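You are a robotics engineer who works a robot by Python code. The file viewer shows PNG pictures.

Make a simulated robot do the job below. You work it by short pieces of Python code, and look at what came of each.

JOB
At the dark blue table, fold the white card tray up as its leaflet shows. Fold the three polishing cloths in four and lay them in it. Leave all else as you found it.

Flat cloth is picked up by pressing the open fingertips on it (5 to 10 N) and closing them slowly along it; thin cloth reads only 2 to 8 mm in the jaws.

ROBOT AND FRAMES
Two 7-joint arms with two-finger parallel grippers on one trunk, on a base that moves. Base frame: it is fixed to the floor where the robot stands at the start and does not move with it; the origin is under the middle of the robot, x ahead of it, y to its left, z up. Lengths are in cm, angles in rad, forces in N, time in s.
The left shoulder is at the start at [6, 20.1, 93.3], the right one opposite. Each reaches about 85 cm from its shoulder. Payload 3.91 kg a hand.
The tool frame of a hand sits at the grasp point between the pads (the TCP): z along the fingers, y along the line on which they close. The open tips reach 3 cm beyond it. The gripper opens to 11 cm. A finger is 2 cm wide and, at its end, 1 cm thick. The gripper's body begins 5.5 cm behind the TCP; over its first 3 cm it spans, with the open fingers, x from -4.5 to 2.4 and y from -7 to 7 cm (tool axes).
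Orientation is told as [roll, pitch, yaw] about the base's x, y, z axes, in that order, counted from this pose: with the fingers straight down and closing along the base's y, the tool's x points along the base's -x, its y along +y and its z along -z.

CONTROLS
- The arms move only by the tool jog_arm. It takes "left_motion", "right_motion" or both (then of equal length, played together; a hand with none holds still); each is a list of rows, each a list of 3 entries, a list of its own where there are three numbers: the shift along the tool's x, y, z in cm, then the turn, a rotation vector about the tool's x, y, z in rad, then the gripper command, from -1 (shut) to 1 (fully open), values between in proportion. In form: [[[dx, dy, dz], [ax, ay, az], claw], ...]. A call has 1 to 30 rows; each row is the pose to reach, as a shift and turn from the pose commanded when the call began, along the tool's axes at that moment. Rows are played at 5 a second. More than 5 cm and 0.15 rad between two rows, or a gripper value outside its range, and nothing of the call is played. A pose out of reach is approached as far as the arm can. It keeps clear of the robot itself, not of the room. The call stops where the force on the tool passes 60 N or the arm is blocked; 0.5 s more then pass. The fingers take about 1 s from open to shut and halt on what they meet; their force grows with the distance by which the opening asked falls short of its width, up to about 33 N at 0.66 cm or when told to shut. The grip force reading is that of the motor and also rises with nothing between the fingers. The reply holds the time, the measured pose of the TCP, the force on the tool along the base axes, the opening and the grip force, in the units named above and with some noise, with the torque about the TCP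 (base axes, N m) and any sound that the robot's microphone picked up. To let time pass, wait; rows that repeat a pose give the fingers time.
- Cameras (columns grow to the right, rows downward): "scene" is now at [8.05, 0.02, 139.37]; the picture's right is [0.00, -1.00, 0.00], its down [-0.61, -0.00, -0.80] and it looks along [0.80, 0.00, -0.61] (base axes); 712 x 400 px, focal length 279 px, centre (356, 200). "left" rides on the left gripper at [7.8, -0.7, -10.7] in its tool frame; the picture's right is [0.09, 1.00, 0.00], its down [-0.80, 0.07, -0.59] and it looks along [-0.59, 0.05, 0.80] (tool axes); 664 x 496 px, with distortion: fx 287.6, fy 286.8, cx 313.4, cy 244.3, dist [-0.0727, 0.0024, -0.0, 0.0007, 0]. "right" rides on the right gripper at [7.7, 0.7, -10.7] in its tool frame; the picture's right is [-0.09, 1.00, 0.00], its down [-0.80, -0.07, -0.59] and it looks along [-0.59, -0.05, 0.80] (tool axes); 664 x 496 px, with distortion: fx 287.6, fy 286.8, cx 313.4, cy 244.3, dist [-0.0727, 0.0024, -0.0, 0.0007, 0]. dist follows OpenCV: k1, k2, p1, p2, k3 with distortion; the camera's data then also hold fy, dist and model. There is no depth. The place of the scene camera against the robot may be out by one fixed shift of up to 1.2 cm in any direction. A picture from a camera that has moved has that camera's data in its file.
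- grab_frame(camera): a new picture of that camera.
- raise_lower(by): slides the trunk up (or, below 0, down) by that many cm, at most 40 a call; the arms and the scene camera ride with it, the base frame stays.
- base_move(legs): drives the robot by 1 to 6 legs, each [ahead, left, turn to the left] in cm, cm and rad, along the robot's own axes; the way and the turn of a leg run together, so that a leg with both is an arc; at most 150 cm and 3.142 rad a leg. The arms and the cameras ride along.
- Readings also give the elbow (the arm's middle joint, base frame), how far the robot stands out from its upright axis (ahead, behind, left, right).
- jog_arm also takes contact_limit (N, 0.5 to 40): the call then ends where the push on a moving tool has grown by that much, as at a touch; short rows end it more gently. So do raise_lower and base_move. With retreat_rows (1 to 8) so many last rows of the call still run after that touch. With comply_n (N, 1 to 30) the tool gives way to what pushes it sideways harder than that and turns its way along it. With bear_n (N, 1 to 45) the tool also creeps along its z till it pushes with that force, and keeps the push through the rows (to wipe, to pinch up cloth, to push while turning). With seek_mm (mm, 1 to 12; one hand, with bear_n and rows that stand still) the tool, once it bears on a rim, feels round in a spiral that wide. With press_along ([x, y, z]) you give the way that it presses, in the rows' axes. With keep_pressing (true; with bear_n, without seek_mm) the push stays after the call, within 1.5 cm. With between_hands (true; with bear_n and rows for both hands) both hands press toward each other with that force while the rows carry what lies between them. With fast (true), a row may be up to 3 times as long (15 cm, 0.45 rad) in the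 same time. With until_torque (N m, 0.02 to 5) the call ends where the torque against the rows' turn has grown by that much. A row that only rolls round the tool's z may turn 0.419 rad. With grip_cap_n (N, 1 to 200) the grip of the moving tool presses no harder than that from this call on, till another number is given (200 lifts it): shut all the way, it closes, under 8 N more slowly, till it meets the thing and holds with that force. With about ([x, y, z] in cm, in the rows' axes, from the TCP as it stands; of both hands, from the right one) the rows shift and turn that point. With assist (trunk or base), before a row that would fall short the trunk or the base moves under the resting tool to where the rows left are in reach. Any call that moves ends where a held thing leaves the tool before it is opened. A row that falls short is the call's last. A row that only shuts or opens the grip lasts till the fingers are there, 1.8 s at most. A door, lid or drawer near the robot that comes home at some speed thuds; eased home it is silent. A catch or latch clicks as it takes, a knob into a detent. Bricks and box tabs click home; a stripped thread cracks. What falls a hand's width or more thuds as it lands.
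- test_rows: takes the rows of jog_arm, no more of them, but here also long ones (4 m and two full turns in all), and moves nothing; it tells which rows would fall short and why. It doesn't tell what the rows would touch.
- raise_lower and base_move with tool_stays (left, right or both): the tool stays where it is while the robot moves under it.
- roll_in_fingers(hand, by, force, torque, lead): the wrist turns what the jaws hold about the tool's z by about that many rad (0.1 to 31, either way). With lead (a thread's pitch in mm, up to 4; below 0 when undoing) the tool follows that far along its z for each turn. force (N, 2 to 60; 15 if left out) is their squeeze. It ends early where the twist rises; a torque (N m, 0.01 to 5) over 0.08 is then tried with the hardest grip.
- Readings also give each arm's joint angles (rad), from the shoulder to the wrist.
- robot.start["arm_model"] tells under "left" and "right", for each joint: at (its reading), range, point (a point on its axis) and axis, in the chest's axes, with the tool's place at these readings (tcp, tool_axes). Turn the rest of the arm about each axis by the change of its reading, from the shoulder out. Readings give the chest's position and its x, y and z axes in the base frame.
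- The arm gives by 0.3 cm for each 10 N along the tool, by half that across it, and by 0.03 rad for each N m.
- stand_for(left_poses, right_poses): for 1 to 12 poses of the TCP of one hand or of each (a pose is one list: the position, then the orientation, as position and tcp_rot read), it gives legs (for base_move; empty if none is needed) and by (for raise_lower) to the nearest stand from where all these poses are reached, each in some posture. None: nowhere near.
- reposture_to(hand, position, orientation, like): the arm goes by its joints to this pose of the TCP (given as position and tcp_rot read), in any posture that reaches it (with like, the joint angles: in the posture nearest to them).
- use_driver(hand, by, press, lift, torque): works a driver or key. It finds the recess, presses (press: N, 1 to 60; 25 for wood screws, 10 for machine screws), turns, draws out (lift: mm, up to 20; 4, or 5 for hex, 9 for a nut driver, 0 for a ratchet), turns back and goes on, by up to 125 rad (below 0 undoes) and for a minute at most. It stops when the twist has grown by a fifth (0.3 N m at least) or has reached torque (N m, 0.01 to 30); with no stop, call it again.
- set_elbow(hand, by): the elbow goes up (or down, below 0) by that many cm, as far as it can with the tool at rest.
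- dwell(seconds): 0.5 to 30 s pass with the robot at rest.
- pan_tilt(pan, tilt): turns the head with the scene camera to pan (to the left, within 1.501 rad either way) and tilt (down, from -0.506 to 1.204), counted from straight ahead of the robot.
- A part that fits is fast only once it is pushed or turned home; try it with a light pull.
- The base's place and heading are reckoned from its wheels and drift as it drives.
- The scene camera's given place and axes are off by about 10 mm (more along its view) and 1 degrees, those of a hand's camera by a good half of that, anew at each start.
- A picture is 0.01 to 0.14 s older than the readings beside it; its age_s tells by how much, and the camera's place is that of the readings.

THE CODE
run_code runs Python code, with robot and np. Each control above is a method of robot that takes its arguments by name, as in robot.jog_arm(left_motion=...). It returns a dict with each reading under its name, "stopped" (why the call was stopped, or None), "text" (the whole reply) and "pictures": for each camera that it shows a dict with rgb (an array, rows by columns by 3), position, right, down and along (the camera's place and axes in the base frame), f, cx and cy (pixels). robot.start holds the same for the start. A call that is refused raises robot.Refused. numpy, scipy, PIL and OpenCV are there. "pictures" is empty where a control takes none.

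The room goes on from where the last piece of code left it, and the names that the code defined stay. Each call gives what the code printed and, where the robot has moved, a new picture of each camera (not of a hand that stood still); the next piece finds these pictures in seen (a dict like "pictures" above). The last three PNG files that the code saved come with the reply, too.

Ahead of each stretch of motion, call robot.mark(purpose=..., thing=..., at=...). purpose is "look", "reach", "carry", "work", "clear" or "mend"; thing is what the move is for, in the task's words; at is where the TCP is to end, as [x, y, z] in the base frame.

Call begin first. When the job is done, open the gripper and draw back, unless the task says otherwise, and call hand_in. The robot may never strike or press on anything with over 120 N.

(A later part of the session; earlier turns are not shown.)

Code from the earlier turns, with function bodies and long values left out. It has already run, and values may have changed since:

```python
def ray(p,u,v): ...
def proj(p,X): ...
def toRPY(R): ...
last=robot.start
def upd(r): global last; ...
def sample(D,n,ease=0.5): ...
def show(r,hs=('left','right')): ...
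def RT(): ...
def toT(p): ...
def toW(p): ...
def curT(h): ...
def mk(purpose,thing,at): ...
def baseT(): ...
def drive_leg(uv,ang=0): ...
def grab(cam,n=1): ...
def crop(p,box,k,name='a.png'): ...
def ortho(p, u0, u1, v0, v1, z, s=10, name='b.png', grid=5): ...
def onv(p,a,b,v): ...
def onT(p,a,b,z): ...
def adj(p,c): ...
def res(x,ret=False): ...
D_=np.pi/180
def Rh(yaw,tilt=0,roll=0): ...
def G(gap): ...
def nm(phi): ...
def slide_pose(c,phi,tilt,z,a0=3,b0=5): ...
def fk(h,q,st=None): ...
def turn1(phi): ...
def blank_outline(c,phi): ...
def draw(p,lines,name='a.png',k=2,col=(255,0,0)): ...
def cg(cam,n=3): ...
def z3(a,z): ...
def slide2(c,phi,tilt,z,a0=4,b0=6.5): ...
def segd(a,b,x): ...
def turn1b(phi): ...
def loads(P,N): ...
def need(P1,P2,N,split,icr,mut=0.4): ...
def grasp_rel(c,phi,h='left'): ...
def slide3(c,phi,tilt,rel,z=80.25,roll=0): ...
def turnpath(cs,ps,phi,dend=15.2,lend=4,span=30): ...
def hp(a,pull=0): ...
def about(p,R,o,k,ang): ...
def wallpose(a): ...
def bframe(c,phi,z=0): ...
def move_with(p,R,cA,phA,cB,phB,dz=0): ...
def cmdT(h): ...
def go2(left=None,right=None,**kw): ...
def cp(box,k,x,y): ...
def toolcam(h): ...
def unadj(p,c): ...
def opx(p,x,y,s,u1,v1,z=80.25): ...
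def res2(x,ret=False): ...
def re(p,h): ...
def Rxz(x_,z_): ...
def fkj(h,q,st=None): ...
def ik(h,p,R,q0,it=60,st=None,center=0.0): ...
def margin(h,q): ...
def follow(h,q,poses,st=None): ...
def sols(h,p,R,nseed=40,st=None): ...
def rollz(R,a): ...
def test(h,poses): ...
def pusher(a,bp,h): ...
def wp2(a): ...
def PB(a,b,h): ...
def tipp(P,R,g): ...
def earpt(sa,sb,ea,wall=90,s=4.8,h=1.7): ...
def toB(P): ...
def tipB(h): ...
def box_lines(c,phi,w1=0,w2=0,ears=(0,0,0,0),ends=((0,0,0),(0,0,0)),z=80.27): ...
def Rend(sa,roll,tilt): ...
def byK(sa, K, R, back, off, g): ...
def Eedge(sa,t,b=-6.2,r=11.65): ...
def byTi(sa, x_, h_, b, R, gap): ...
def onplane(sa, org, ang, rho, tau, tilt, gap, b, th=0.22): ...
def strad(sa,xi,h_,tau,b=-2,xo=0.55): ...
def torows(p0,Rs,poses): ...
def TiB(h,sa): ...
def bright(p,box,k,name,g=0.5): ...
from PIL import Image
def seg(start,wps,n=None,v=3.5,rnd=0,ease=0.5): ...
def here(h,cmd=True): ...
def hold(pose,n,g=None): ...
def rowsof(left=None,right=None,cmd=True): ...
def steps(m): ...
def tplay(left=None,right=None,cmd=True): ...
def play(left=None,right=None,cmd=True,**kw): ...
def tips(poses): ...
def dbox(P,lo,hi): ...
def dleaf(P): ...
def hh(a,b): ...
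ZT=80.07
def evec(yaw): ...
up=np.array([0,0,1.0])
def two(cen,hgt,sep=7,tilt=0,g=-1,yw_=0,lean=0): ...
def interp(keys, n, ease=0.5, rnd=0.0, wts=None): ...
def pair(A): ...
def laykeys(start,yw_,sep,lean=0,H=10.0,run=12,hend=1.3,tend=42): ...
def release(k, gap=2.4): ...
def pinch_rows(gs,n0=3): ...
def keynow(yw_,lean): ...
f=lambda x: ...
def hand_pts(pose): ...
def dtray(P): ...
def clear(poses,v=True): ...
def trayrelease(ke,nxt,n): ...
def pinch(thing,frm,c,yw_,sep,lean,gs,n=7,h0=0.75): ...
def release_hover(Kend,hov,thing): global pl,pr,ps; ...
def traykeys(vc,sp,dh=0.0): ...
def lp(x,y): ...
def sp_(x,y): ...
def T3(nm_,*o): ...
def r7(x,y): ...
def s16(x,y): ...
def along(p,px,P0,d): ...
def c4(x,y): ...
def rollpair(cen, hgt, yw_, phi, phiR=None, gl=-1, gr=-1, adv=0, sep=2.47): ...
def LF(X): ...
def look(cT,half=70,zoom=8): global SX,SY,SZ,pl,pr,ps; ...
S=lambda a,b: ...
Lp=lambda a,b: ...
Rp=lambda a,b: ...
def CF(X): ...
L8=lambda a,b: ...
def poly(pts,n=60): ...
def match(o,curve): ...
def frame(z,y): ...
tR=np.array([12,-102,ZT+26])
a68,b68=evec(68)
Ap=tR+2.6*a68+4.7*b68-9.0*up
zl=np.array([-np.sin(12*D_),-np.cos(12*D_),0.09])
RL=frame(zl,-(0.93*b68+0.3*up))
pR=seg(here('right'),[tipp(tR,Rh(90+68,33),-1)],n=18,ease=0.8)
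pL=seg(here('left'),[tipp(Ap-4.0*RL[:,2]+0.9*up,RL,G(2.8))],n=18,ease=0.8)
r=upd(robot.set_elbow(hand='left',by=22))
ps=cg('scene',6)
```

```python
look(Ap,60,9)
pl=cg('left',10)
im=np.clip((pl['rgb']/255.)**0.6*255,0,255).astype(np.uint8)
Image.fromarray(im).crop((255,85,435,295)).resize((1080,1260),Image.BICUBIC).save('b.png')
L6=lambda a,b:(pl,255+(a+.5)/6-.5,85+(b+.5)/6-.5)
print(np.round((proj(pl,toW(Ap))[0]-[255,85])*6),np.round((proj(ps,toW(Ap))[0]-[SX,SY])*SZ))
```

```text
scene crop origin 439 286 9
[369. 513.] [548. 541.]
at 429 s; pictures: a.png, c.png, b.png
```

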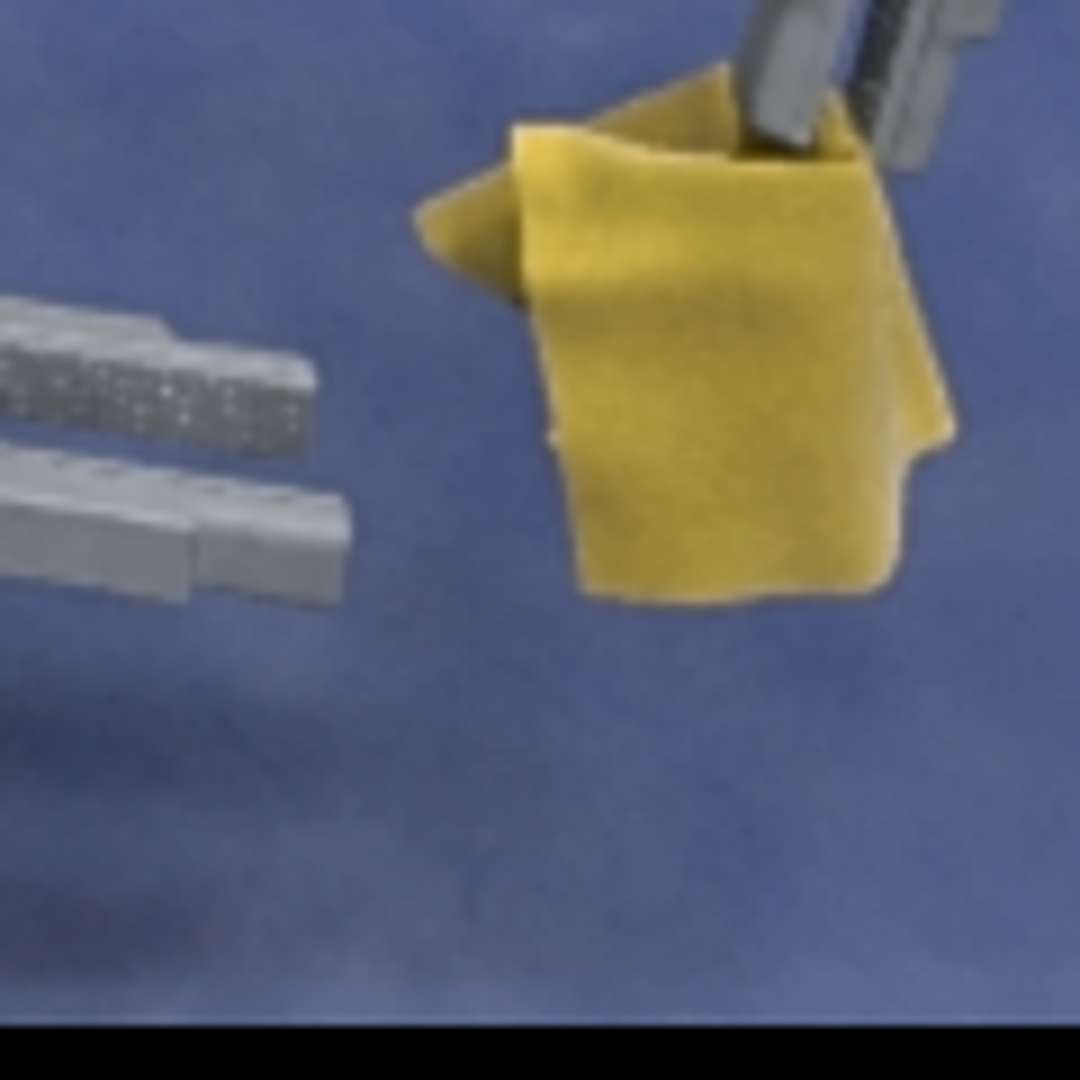

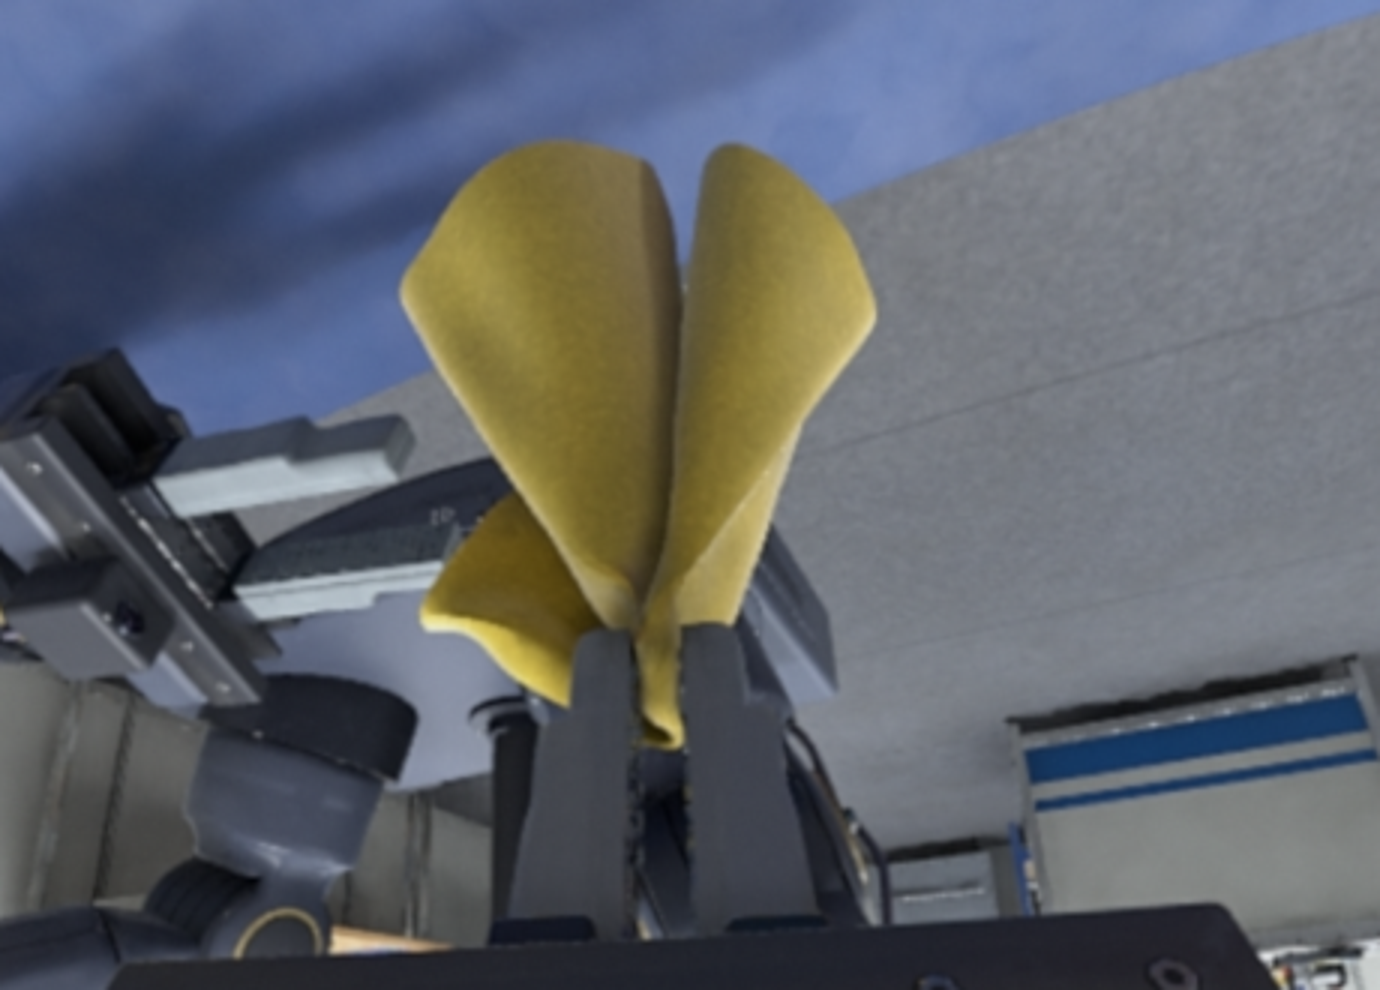

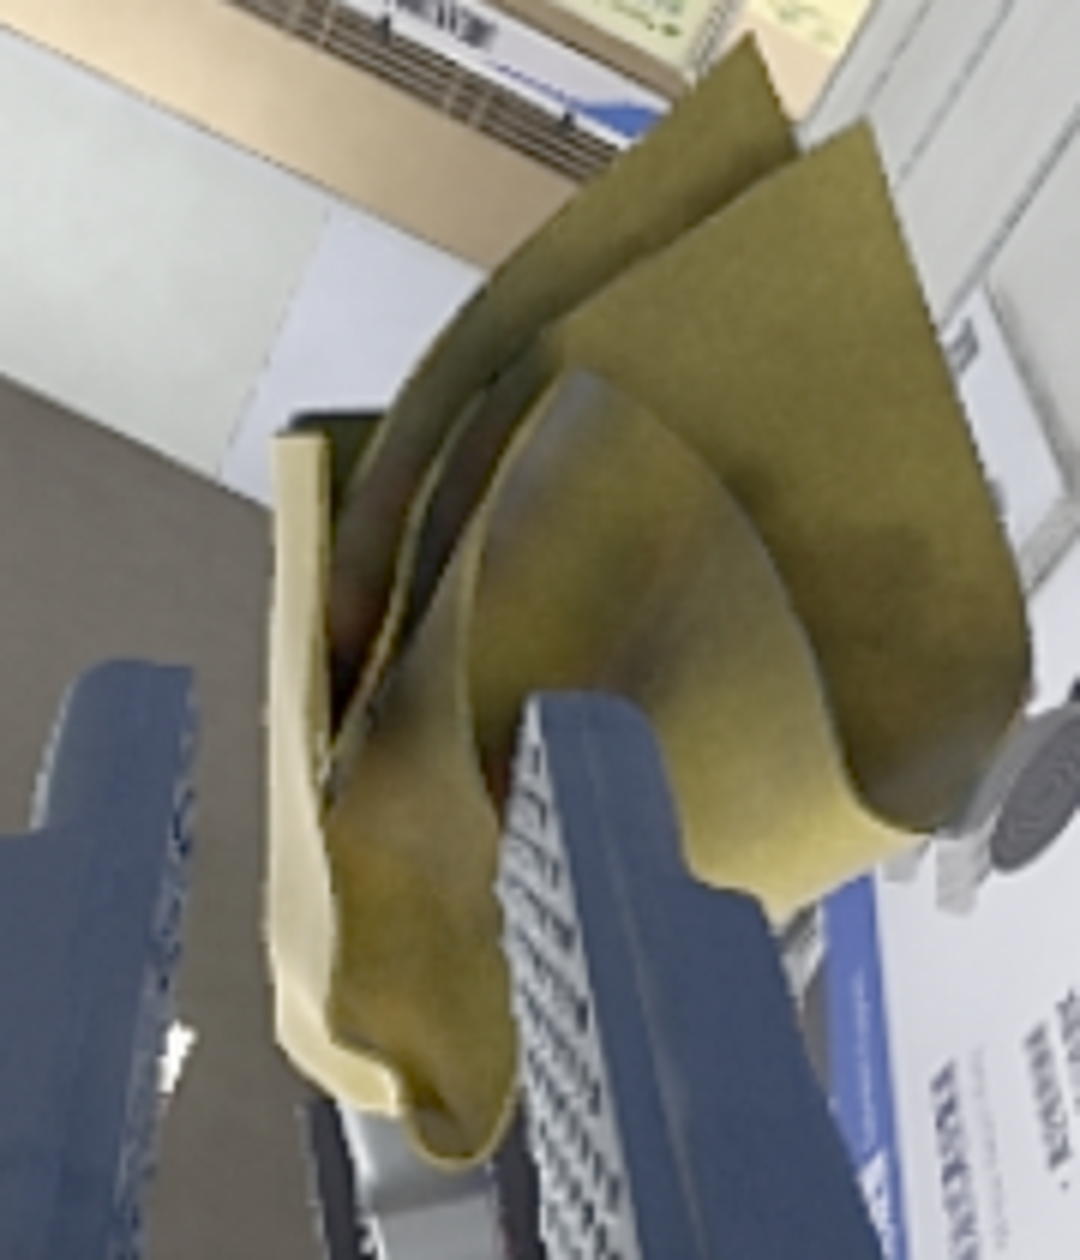

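```python
pLt,RLt=curT('left')
Ac=T3('A',S(583,597),L6(326,437));print('A in left tool',LF(Ac))
X=T3('inner ridge end',S(550,437),L6(325,790));print(LF(X))
X=T3('s top',S(515,130),L6(400,1100));print(LF(X))
X=T3('ridge end',S(413,212),L6(450,1165));print(LF(X))
sc_t=poly([(583,597),(680,605),(770,595),(880,590)])
for q in[(300,437),(277,440)]: X,e=match(L6(*q),sc_t);print('t',LF(X),e)
pRt,RRt=curT('right');C=pRt+3*RRt[:,2]
print('near inner corner',[LF(x) for x in along(pl,L6(750,35)[1:],C,14.1)])
for q in[(490,280),(400,395),(350,480)]:
    o,d=ray(pl,*L6(*q)[1:]);o=toT(o);d=RT().T@d
    print(q,[LF(o+d*t) for t in(17,19,21)])
```

```text
A [  7.813 -98.228  96.691] [0.02, 0.02]
A in left tool [ 1.4 -0.4  7.5]
inner ridge end [  9.448 -97.226  99.909] [0.05, 0.05]
[-2.2 -0.1  6.4]
s top [ 12.78  -97.172 103.949] [0.76, 0.76]
[-7.1  1.7  6. ]
ridge end [ 12.667 -95.138 102.305] [0.11, 0.11]
[-5.5  1.7  3.9]
t [ 1.1 -0.6  8.2] [0.0, 0.0]
t [ 0.7 -0.9  9. ] [0.0, 0.0]
near inner corner [array([ 5. ,  4.2, 12. ]), array([ 5. ,  4.2, 12. ])]
(490, 280) [array([3.4, 1. , 6.4]), array([2.9, 1.2, 8.4]), array([ 2.4,  1.4, 10.3])]
(400, 395) [array([2.3, 0.3, 6.2]), array([1.7, 0.4, 8.1]), array([ 1.1,  0.5, 10. ])]
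(350, 480) [array([ 1.5, -0.1,  5.9]), array([ 0.8, -0.1,  7.8]), array([ 0.1, -0. ,  9.7])]
at 429 s; pictures: none, as the robot has not moved
```

```python
tgt=pLt+RLt@np.array([1.1,-0.65,5.65])
pL=seg(here('left',False),[(pLt+RLt@np.array([1.3,-0.65,2.8]),RLt,G(2.2)),(tgt,RLt,G(2.1))],n=9,ease=0.8,rnd=0.8)
clear(pL)
if tplay(left=pL,cmd=False):
    mk('mend','yellow polishing cloth (take it by a corner)',tgt);r=play(left=pL,cmd=False,grip_cap_n=200)
    print('elbows',toT(last['left_elbow']))
    look(Ap,60,9)
    pl=cg('left',8)
    im=np.clip((pl['rgb']/255.)**0.6*255,0,255).astype(np.uint8)
    Image.fromarray(im).crop((255,85,435,295)).resize((1080,1260),Image.BICUBIC).save('b.png')
```

```text
body-table 6.0  fingers-table 14.2  leaflet 10.4  tray 12.1 [4 4 0 0]
{'left_motion': (9, np.float64(0.93), np.float64(0.0))}
every row is in reach
t 431.1 stopped: None
  left T [  8.026 -96.363  96.87 ] rpyT [-1.793 -1.234  0.011] F [ 0.412 -0.012  0.4  ] gap 2.04 0.1 q [-0.016, 1.318, 0.703, 1.813, 1.484, 0.628, -2.62]
  > left joints allow a turn about the tool's z of: [2.443, -5.585]
  > stops so far: 1
elbows [ 13.532 -49.585 111.6  ]
scene crop origin 439 285 9
at 431 s; pictures: scene, left, a.png, c.png, b.png
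```

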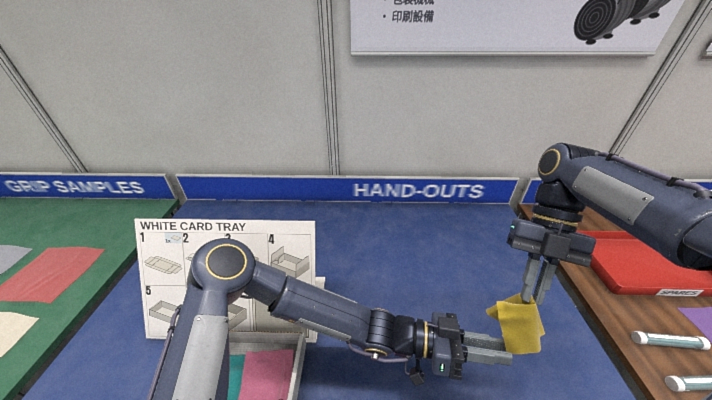

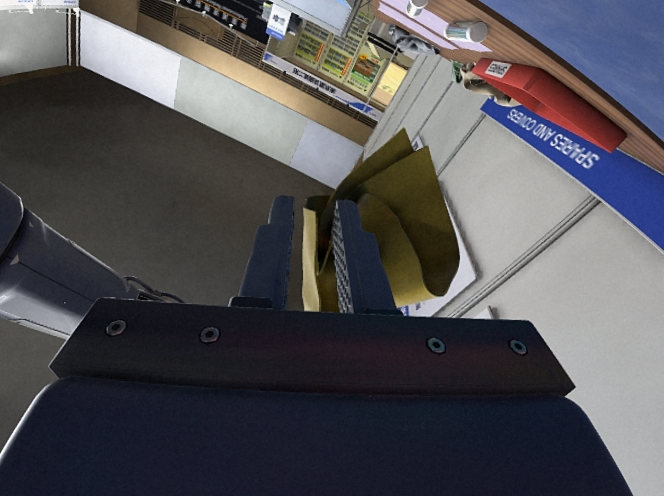

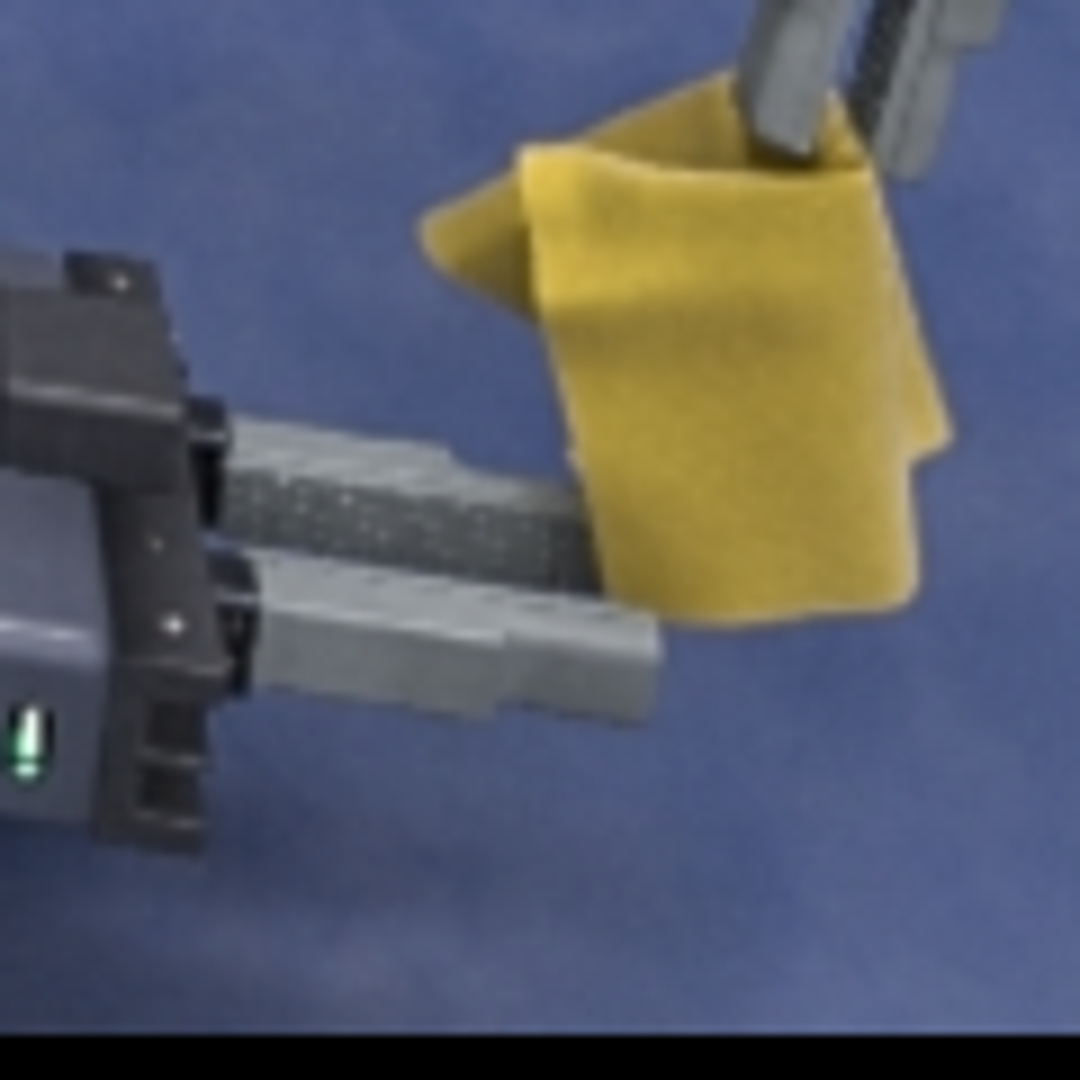

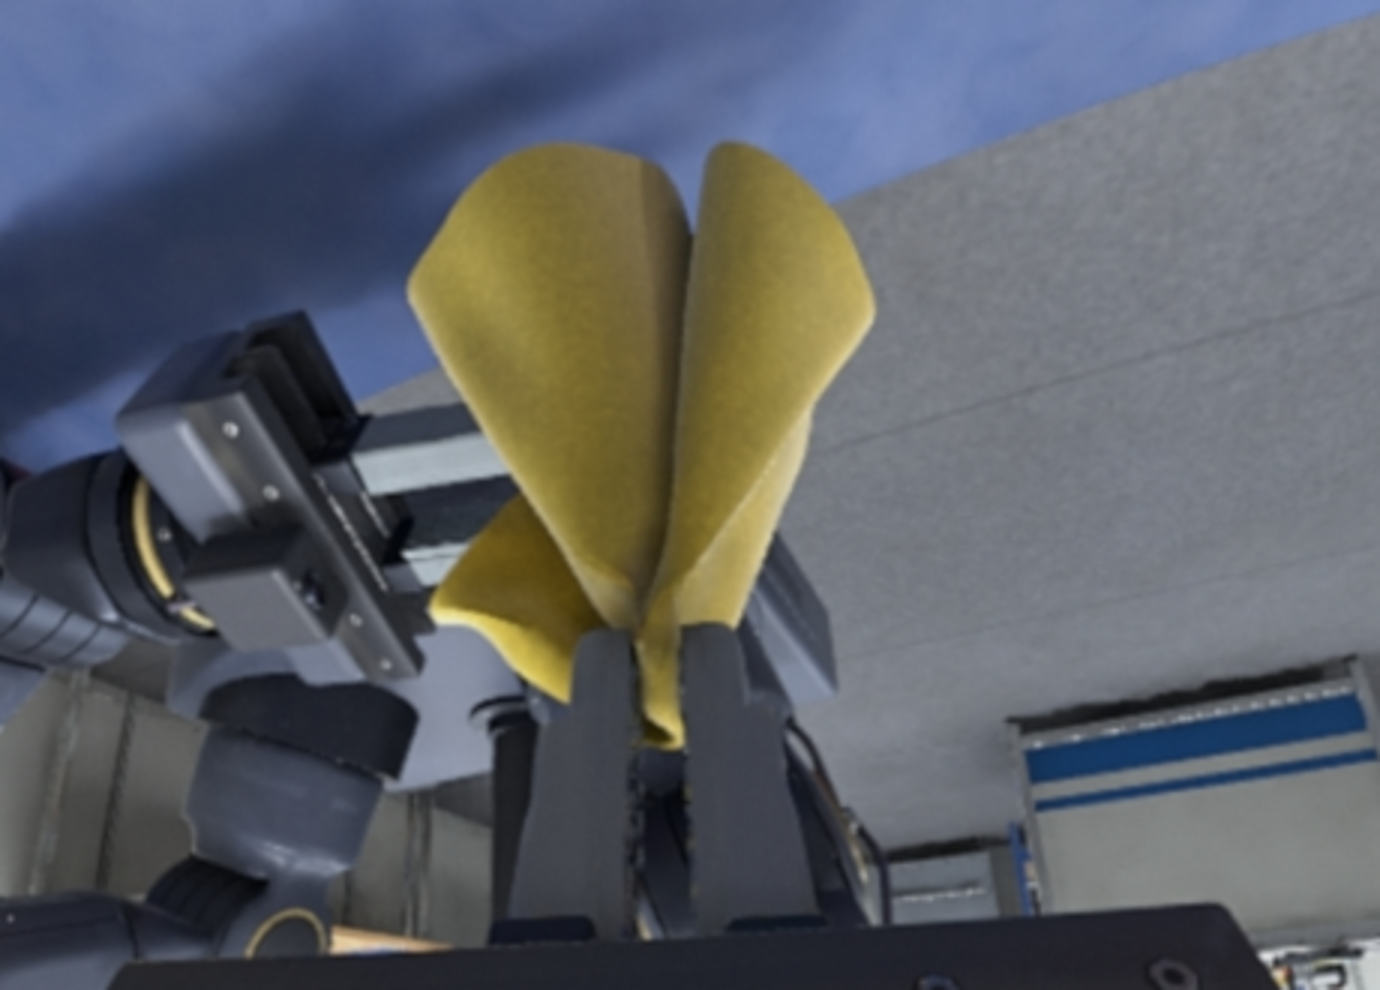

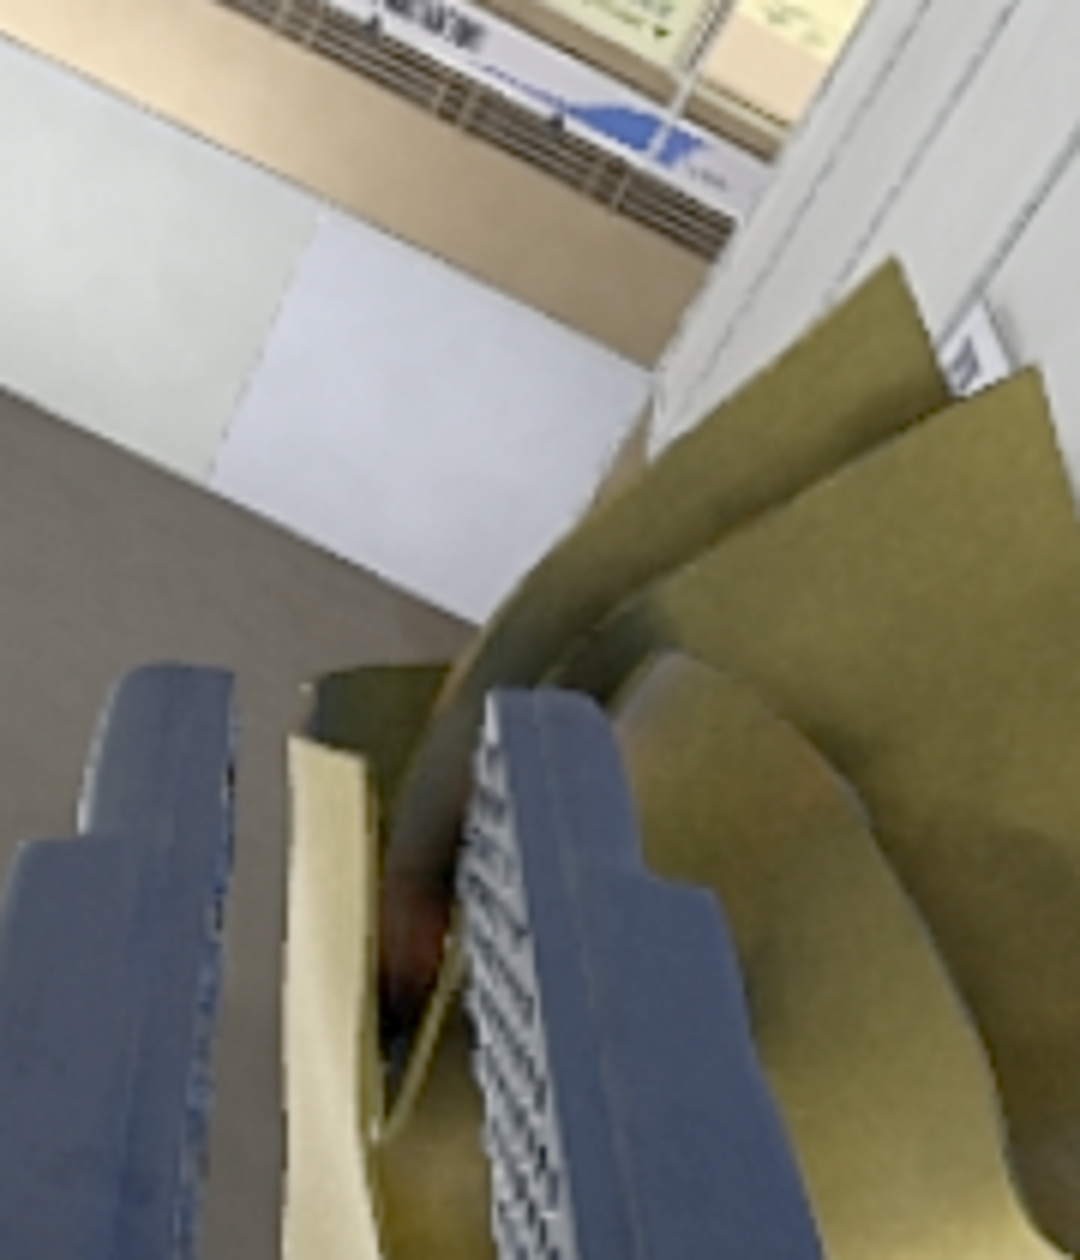

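```python
pLt,RLt=curT('left')
print('A in left tool',LF(T3('A',S(608,612),L6(366,760))))
p0=here('left');pL=[(p0[0]+RLt@np.array([-0.15,0.0,0.15]),p0[1],G(1.5)),(p0[0]+RLt@np.array([-0.2,0.0,0.3]),p0[1],G(0.9))]
pL+=hold(pL[-1],1,-1)
mk('mend','yellow polishing cloth (take it by a corner)',pL[-1][0]);r=play(left=pL)
look(Ap,60,9)
pl=cg('left',8)
im=np.clip((pl['rgb']/255.)**0.6*255,0,255).astype(np.uint8)
Image.fromarray(im).crop((255,105,435,315)).resize((1080,1260),Image.BICUBIC).save('b.png')
```

```text
A [  7.569 -98.707  96.612] [0.1, 0.1]
A in left tool [0.4 0.2 2.4]
t 432.3 stopped: None
  left T [  8.064 -96.633  97.11 ] rpyT [-1.815 -1.239  0.034] F [0.247 0.139 0.2  ] gap 0.15 33.5 q [-0.019, 1.321, 0.709, 1.806, 1.485, 0.628, -2.625]
  > left joints allow a turn about the tool's z of: [2.443, -5.585]
  > stops so far: 1
scene crop origin 439 285 9
at 432 s; pictures: scene, left, a.png, c.png, b.png
```

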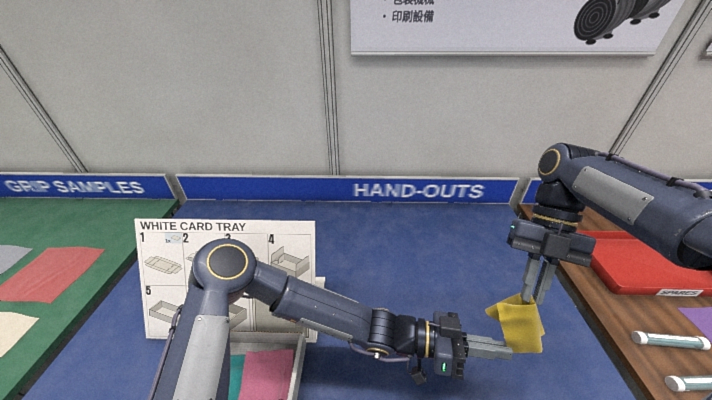

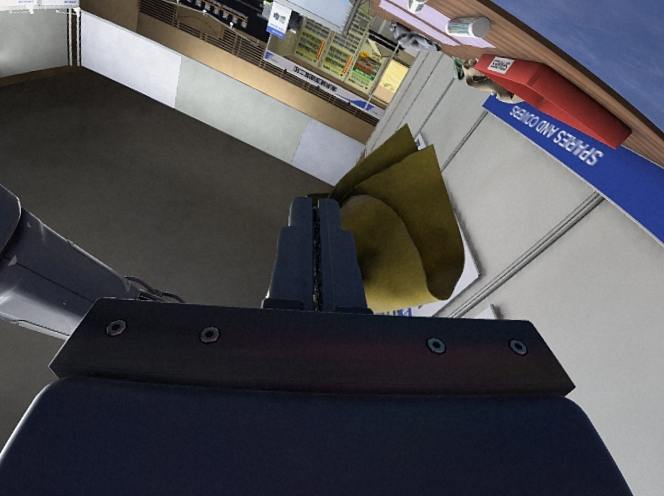

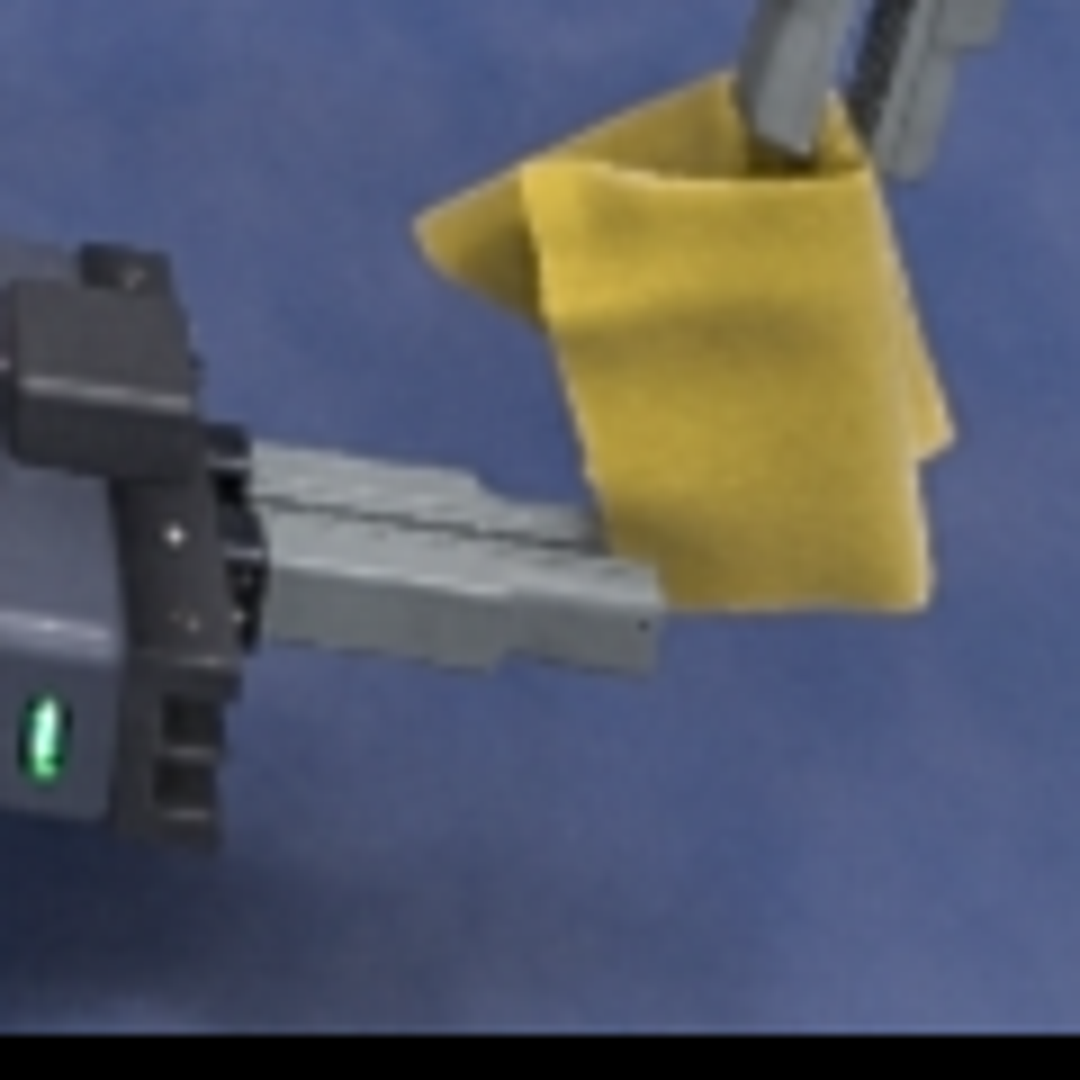

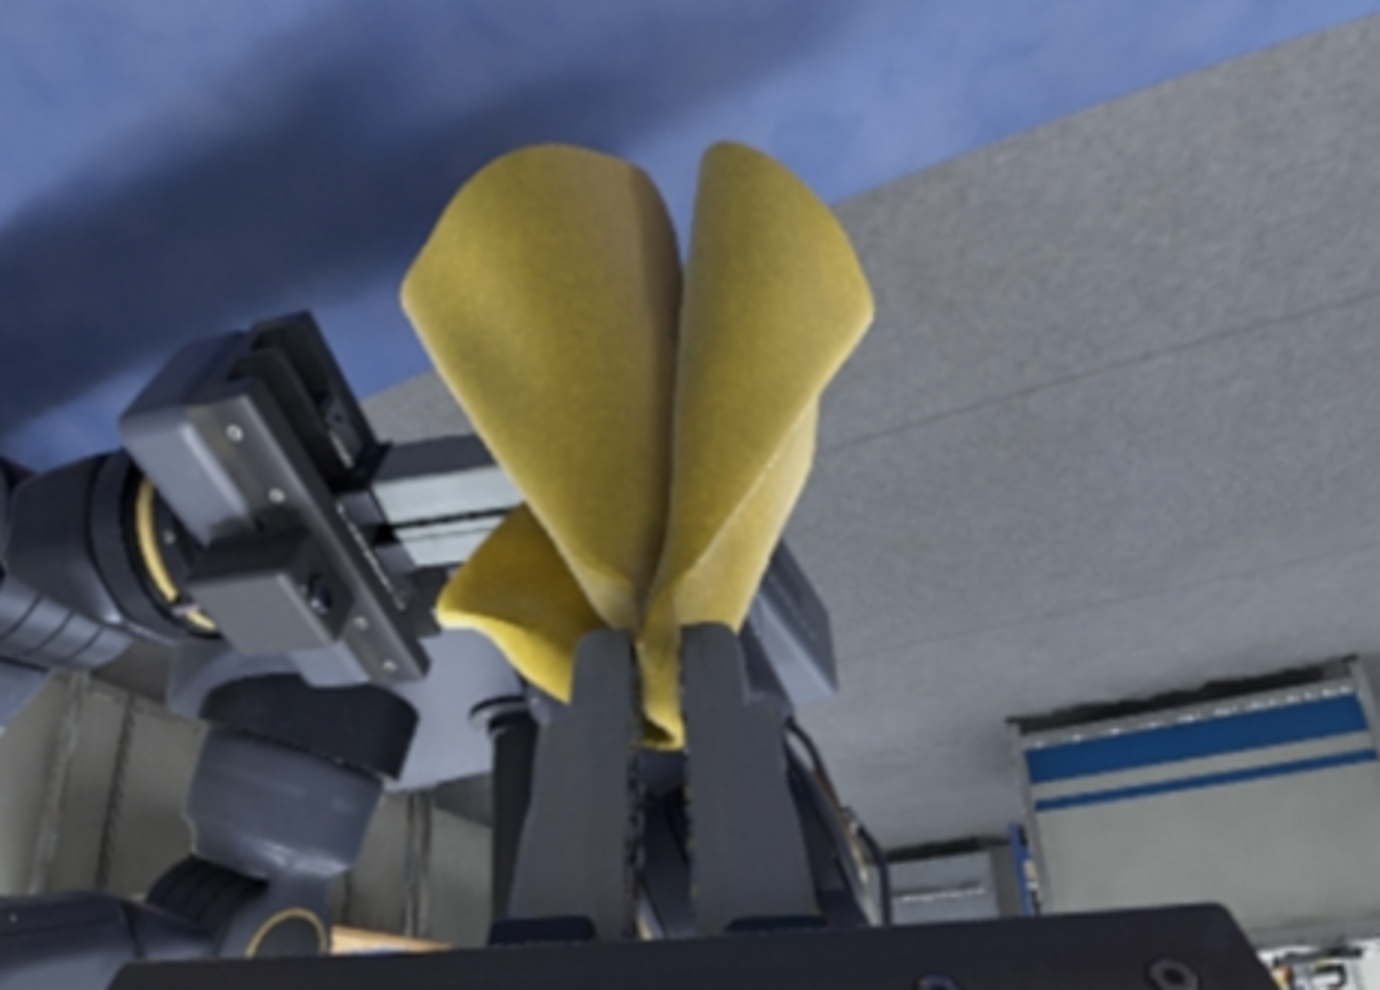

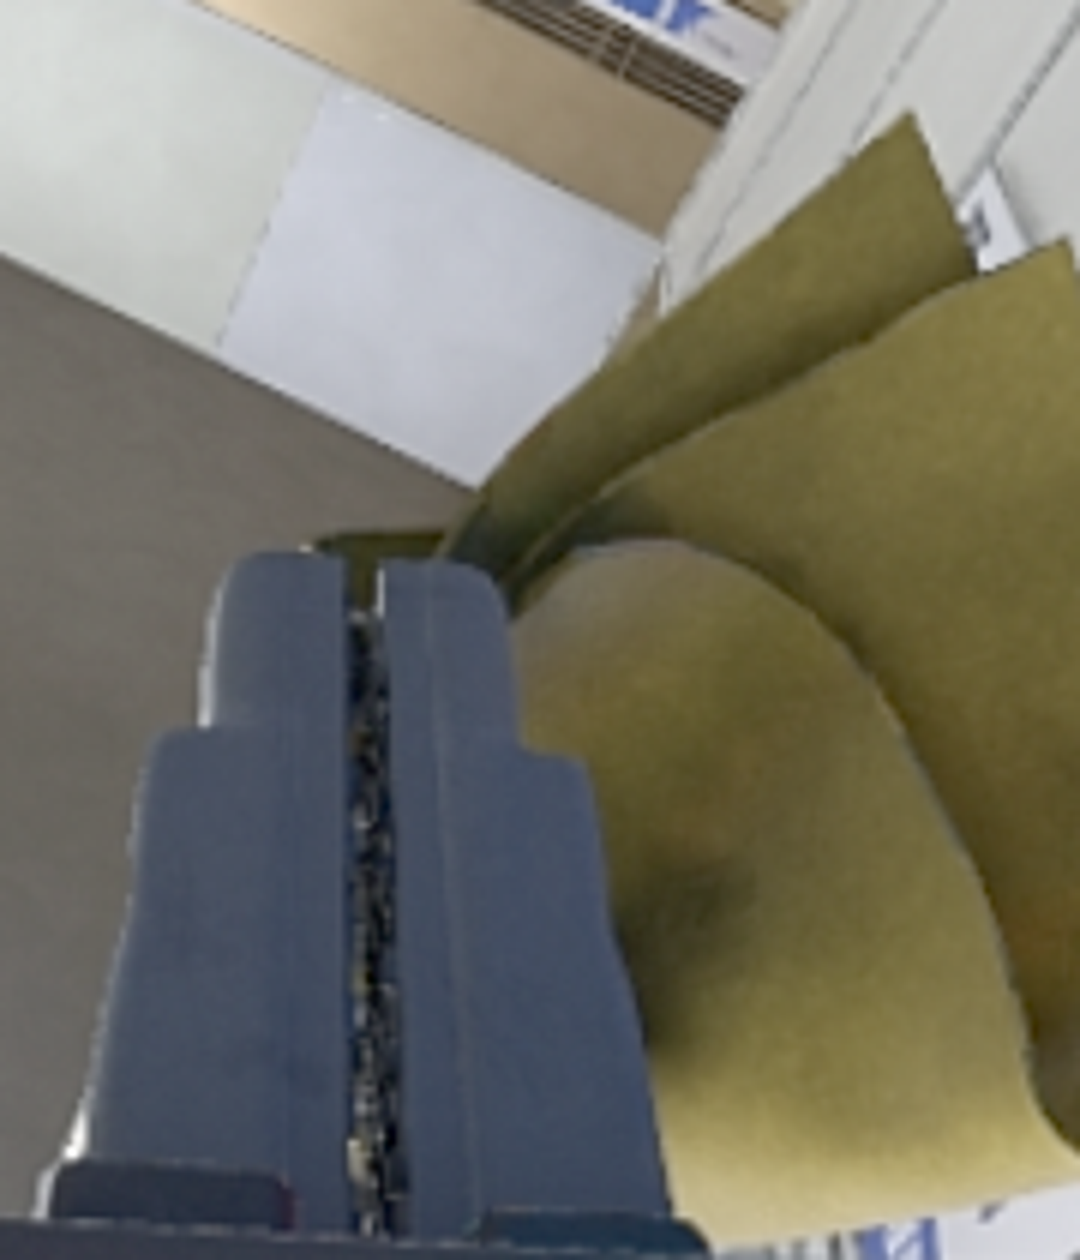

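```python
tL1=np.array([20,-92,ZT+31]);tR1=np.array([21.5,-99.5,ZT+25.5])
pL=seg(here('left'),[tipp(np.array([11,-93,ZT+24]),Rh(-90-3,60),-1),tipp(tL1,Rh(-90+8,10),-1)],n=22,ease=0.6,rnd=3)
pR=seg(here('right'),[tipp(tR1,Rh(90+12,50),-1)],n=22,ease=0.6)
clear(pL);clear(pR);print('hand-hand',np.round([hh(a,b) for a,b in zip(pL,pR)],1))
print('tip dist',np.round([np.linalg.norm(a[0]+2.5*a[1][:,2]-b[0]-2.5*b[1][:,2]) for a,b in zip(pL,pR)],1))
print('left wrist z',np.round([(a[0]-20.5*a[1][:,2])[2] for a in pL],0));tplay(left=pL,right=pR)
```

```text
body-table 7.2  fingers-table 15.6  leaflet 15.4  tray 16.9 [0 0 3 0]
body-table 26.1  fingers-table 24.7  leaflet 37.6  tray 44.9 [21 21 21 18]
hand-hand [8.6 8.4 8.  7.7 7.3 7.  6.9 6.9 7.1 7.2 7.  6.7 6.4 6.3 6.3 6.4 6.6 6.8 7.1 7.3 7.5 7.7]
tip dist [10.5 10.2  9.9  9.7  9.5  9.3  9.3  9.4  9.7  9.8  9.6  9.2  9.   8.9  8.8  8.9  9.   9.2  9.4  9.6  9.7  9.9]
left wrist z [ 97.  98.  99. 101. 103. 106. 108. 111. 113. 116. 119. 121. 123. 125. 127. 129. 130. 131. 132. 133. 134. 134.]
{'left_motion': (22, np.float64(1.47), np.float64(0.096)), 'right_motion': (22, np.float64(0.52), np.float64(0.062))}
every row is in reach
at 432 s; pictures: scene
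```

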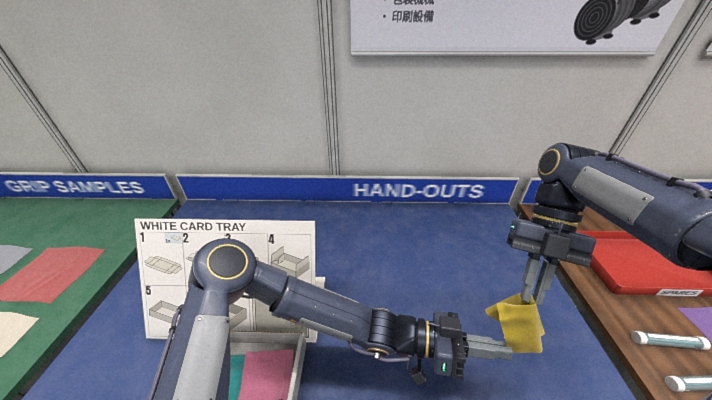

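```python
tL1=np.array([20,-92.5,ZT+30.2])
pL=seg(here('left'),[tipp(np.array([11,-93.3,ZT+24]),Rh(-90-3,60),-1),tipp(tL1,Rh(-90+8,10),-1)],n=22,ease=0.6,rnd=3)
mk('mend','yellow polishing cloth (lift it by the corner)',pL[-1][0]);r=play(left=pL,right=pR)
print('elbows',toT(last['left_elbow']),toT(last['right_elbow']))
look([21,-96,100],70,8)
```

```text
t 437.2 stopped: None
  left T [ 19.915 -92.1   113.16 ] rpyT [-0.004 -0.174 -1.437] F [ 0.081  0.289 -0.3  ] gap 0.15 32.3 q [-0.963, 0.977, -0.302, 0.721, 0.11, 1.576, -0.67]
  right T [  21.994 -101.811  107.48 ] rpyT [-0.009 -0.874  1.781] F [ 0.37   0.208 -0.2  ] gap 0.78 23.9 q [0.408, 0.508, 0.054, 1.216, 0.394, 1.749, -2.1]
  > left joints allow a turn about the tool's z of: [2.443, -3.84]
  > right joints allow a turn about the tool's z of: [5.411, -1.047]
  > stops so far: 1
elbows [ -3.119 -67.146 129.1  ] [  -4.013 -108.538  129.   ]
scene crop origin 401 208 8
at 438 s; pictures: scene, right, left, a.png, b.png, c.png
```

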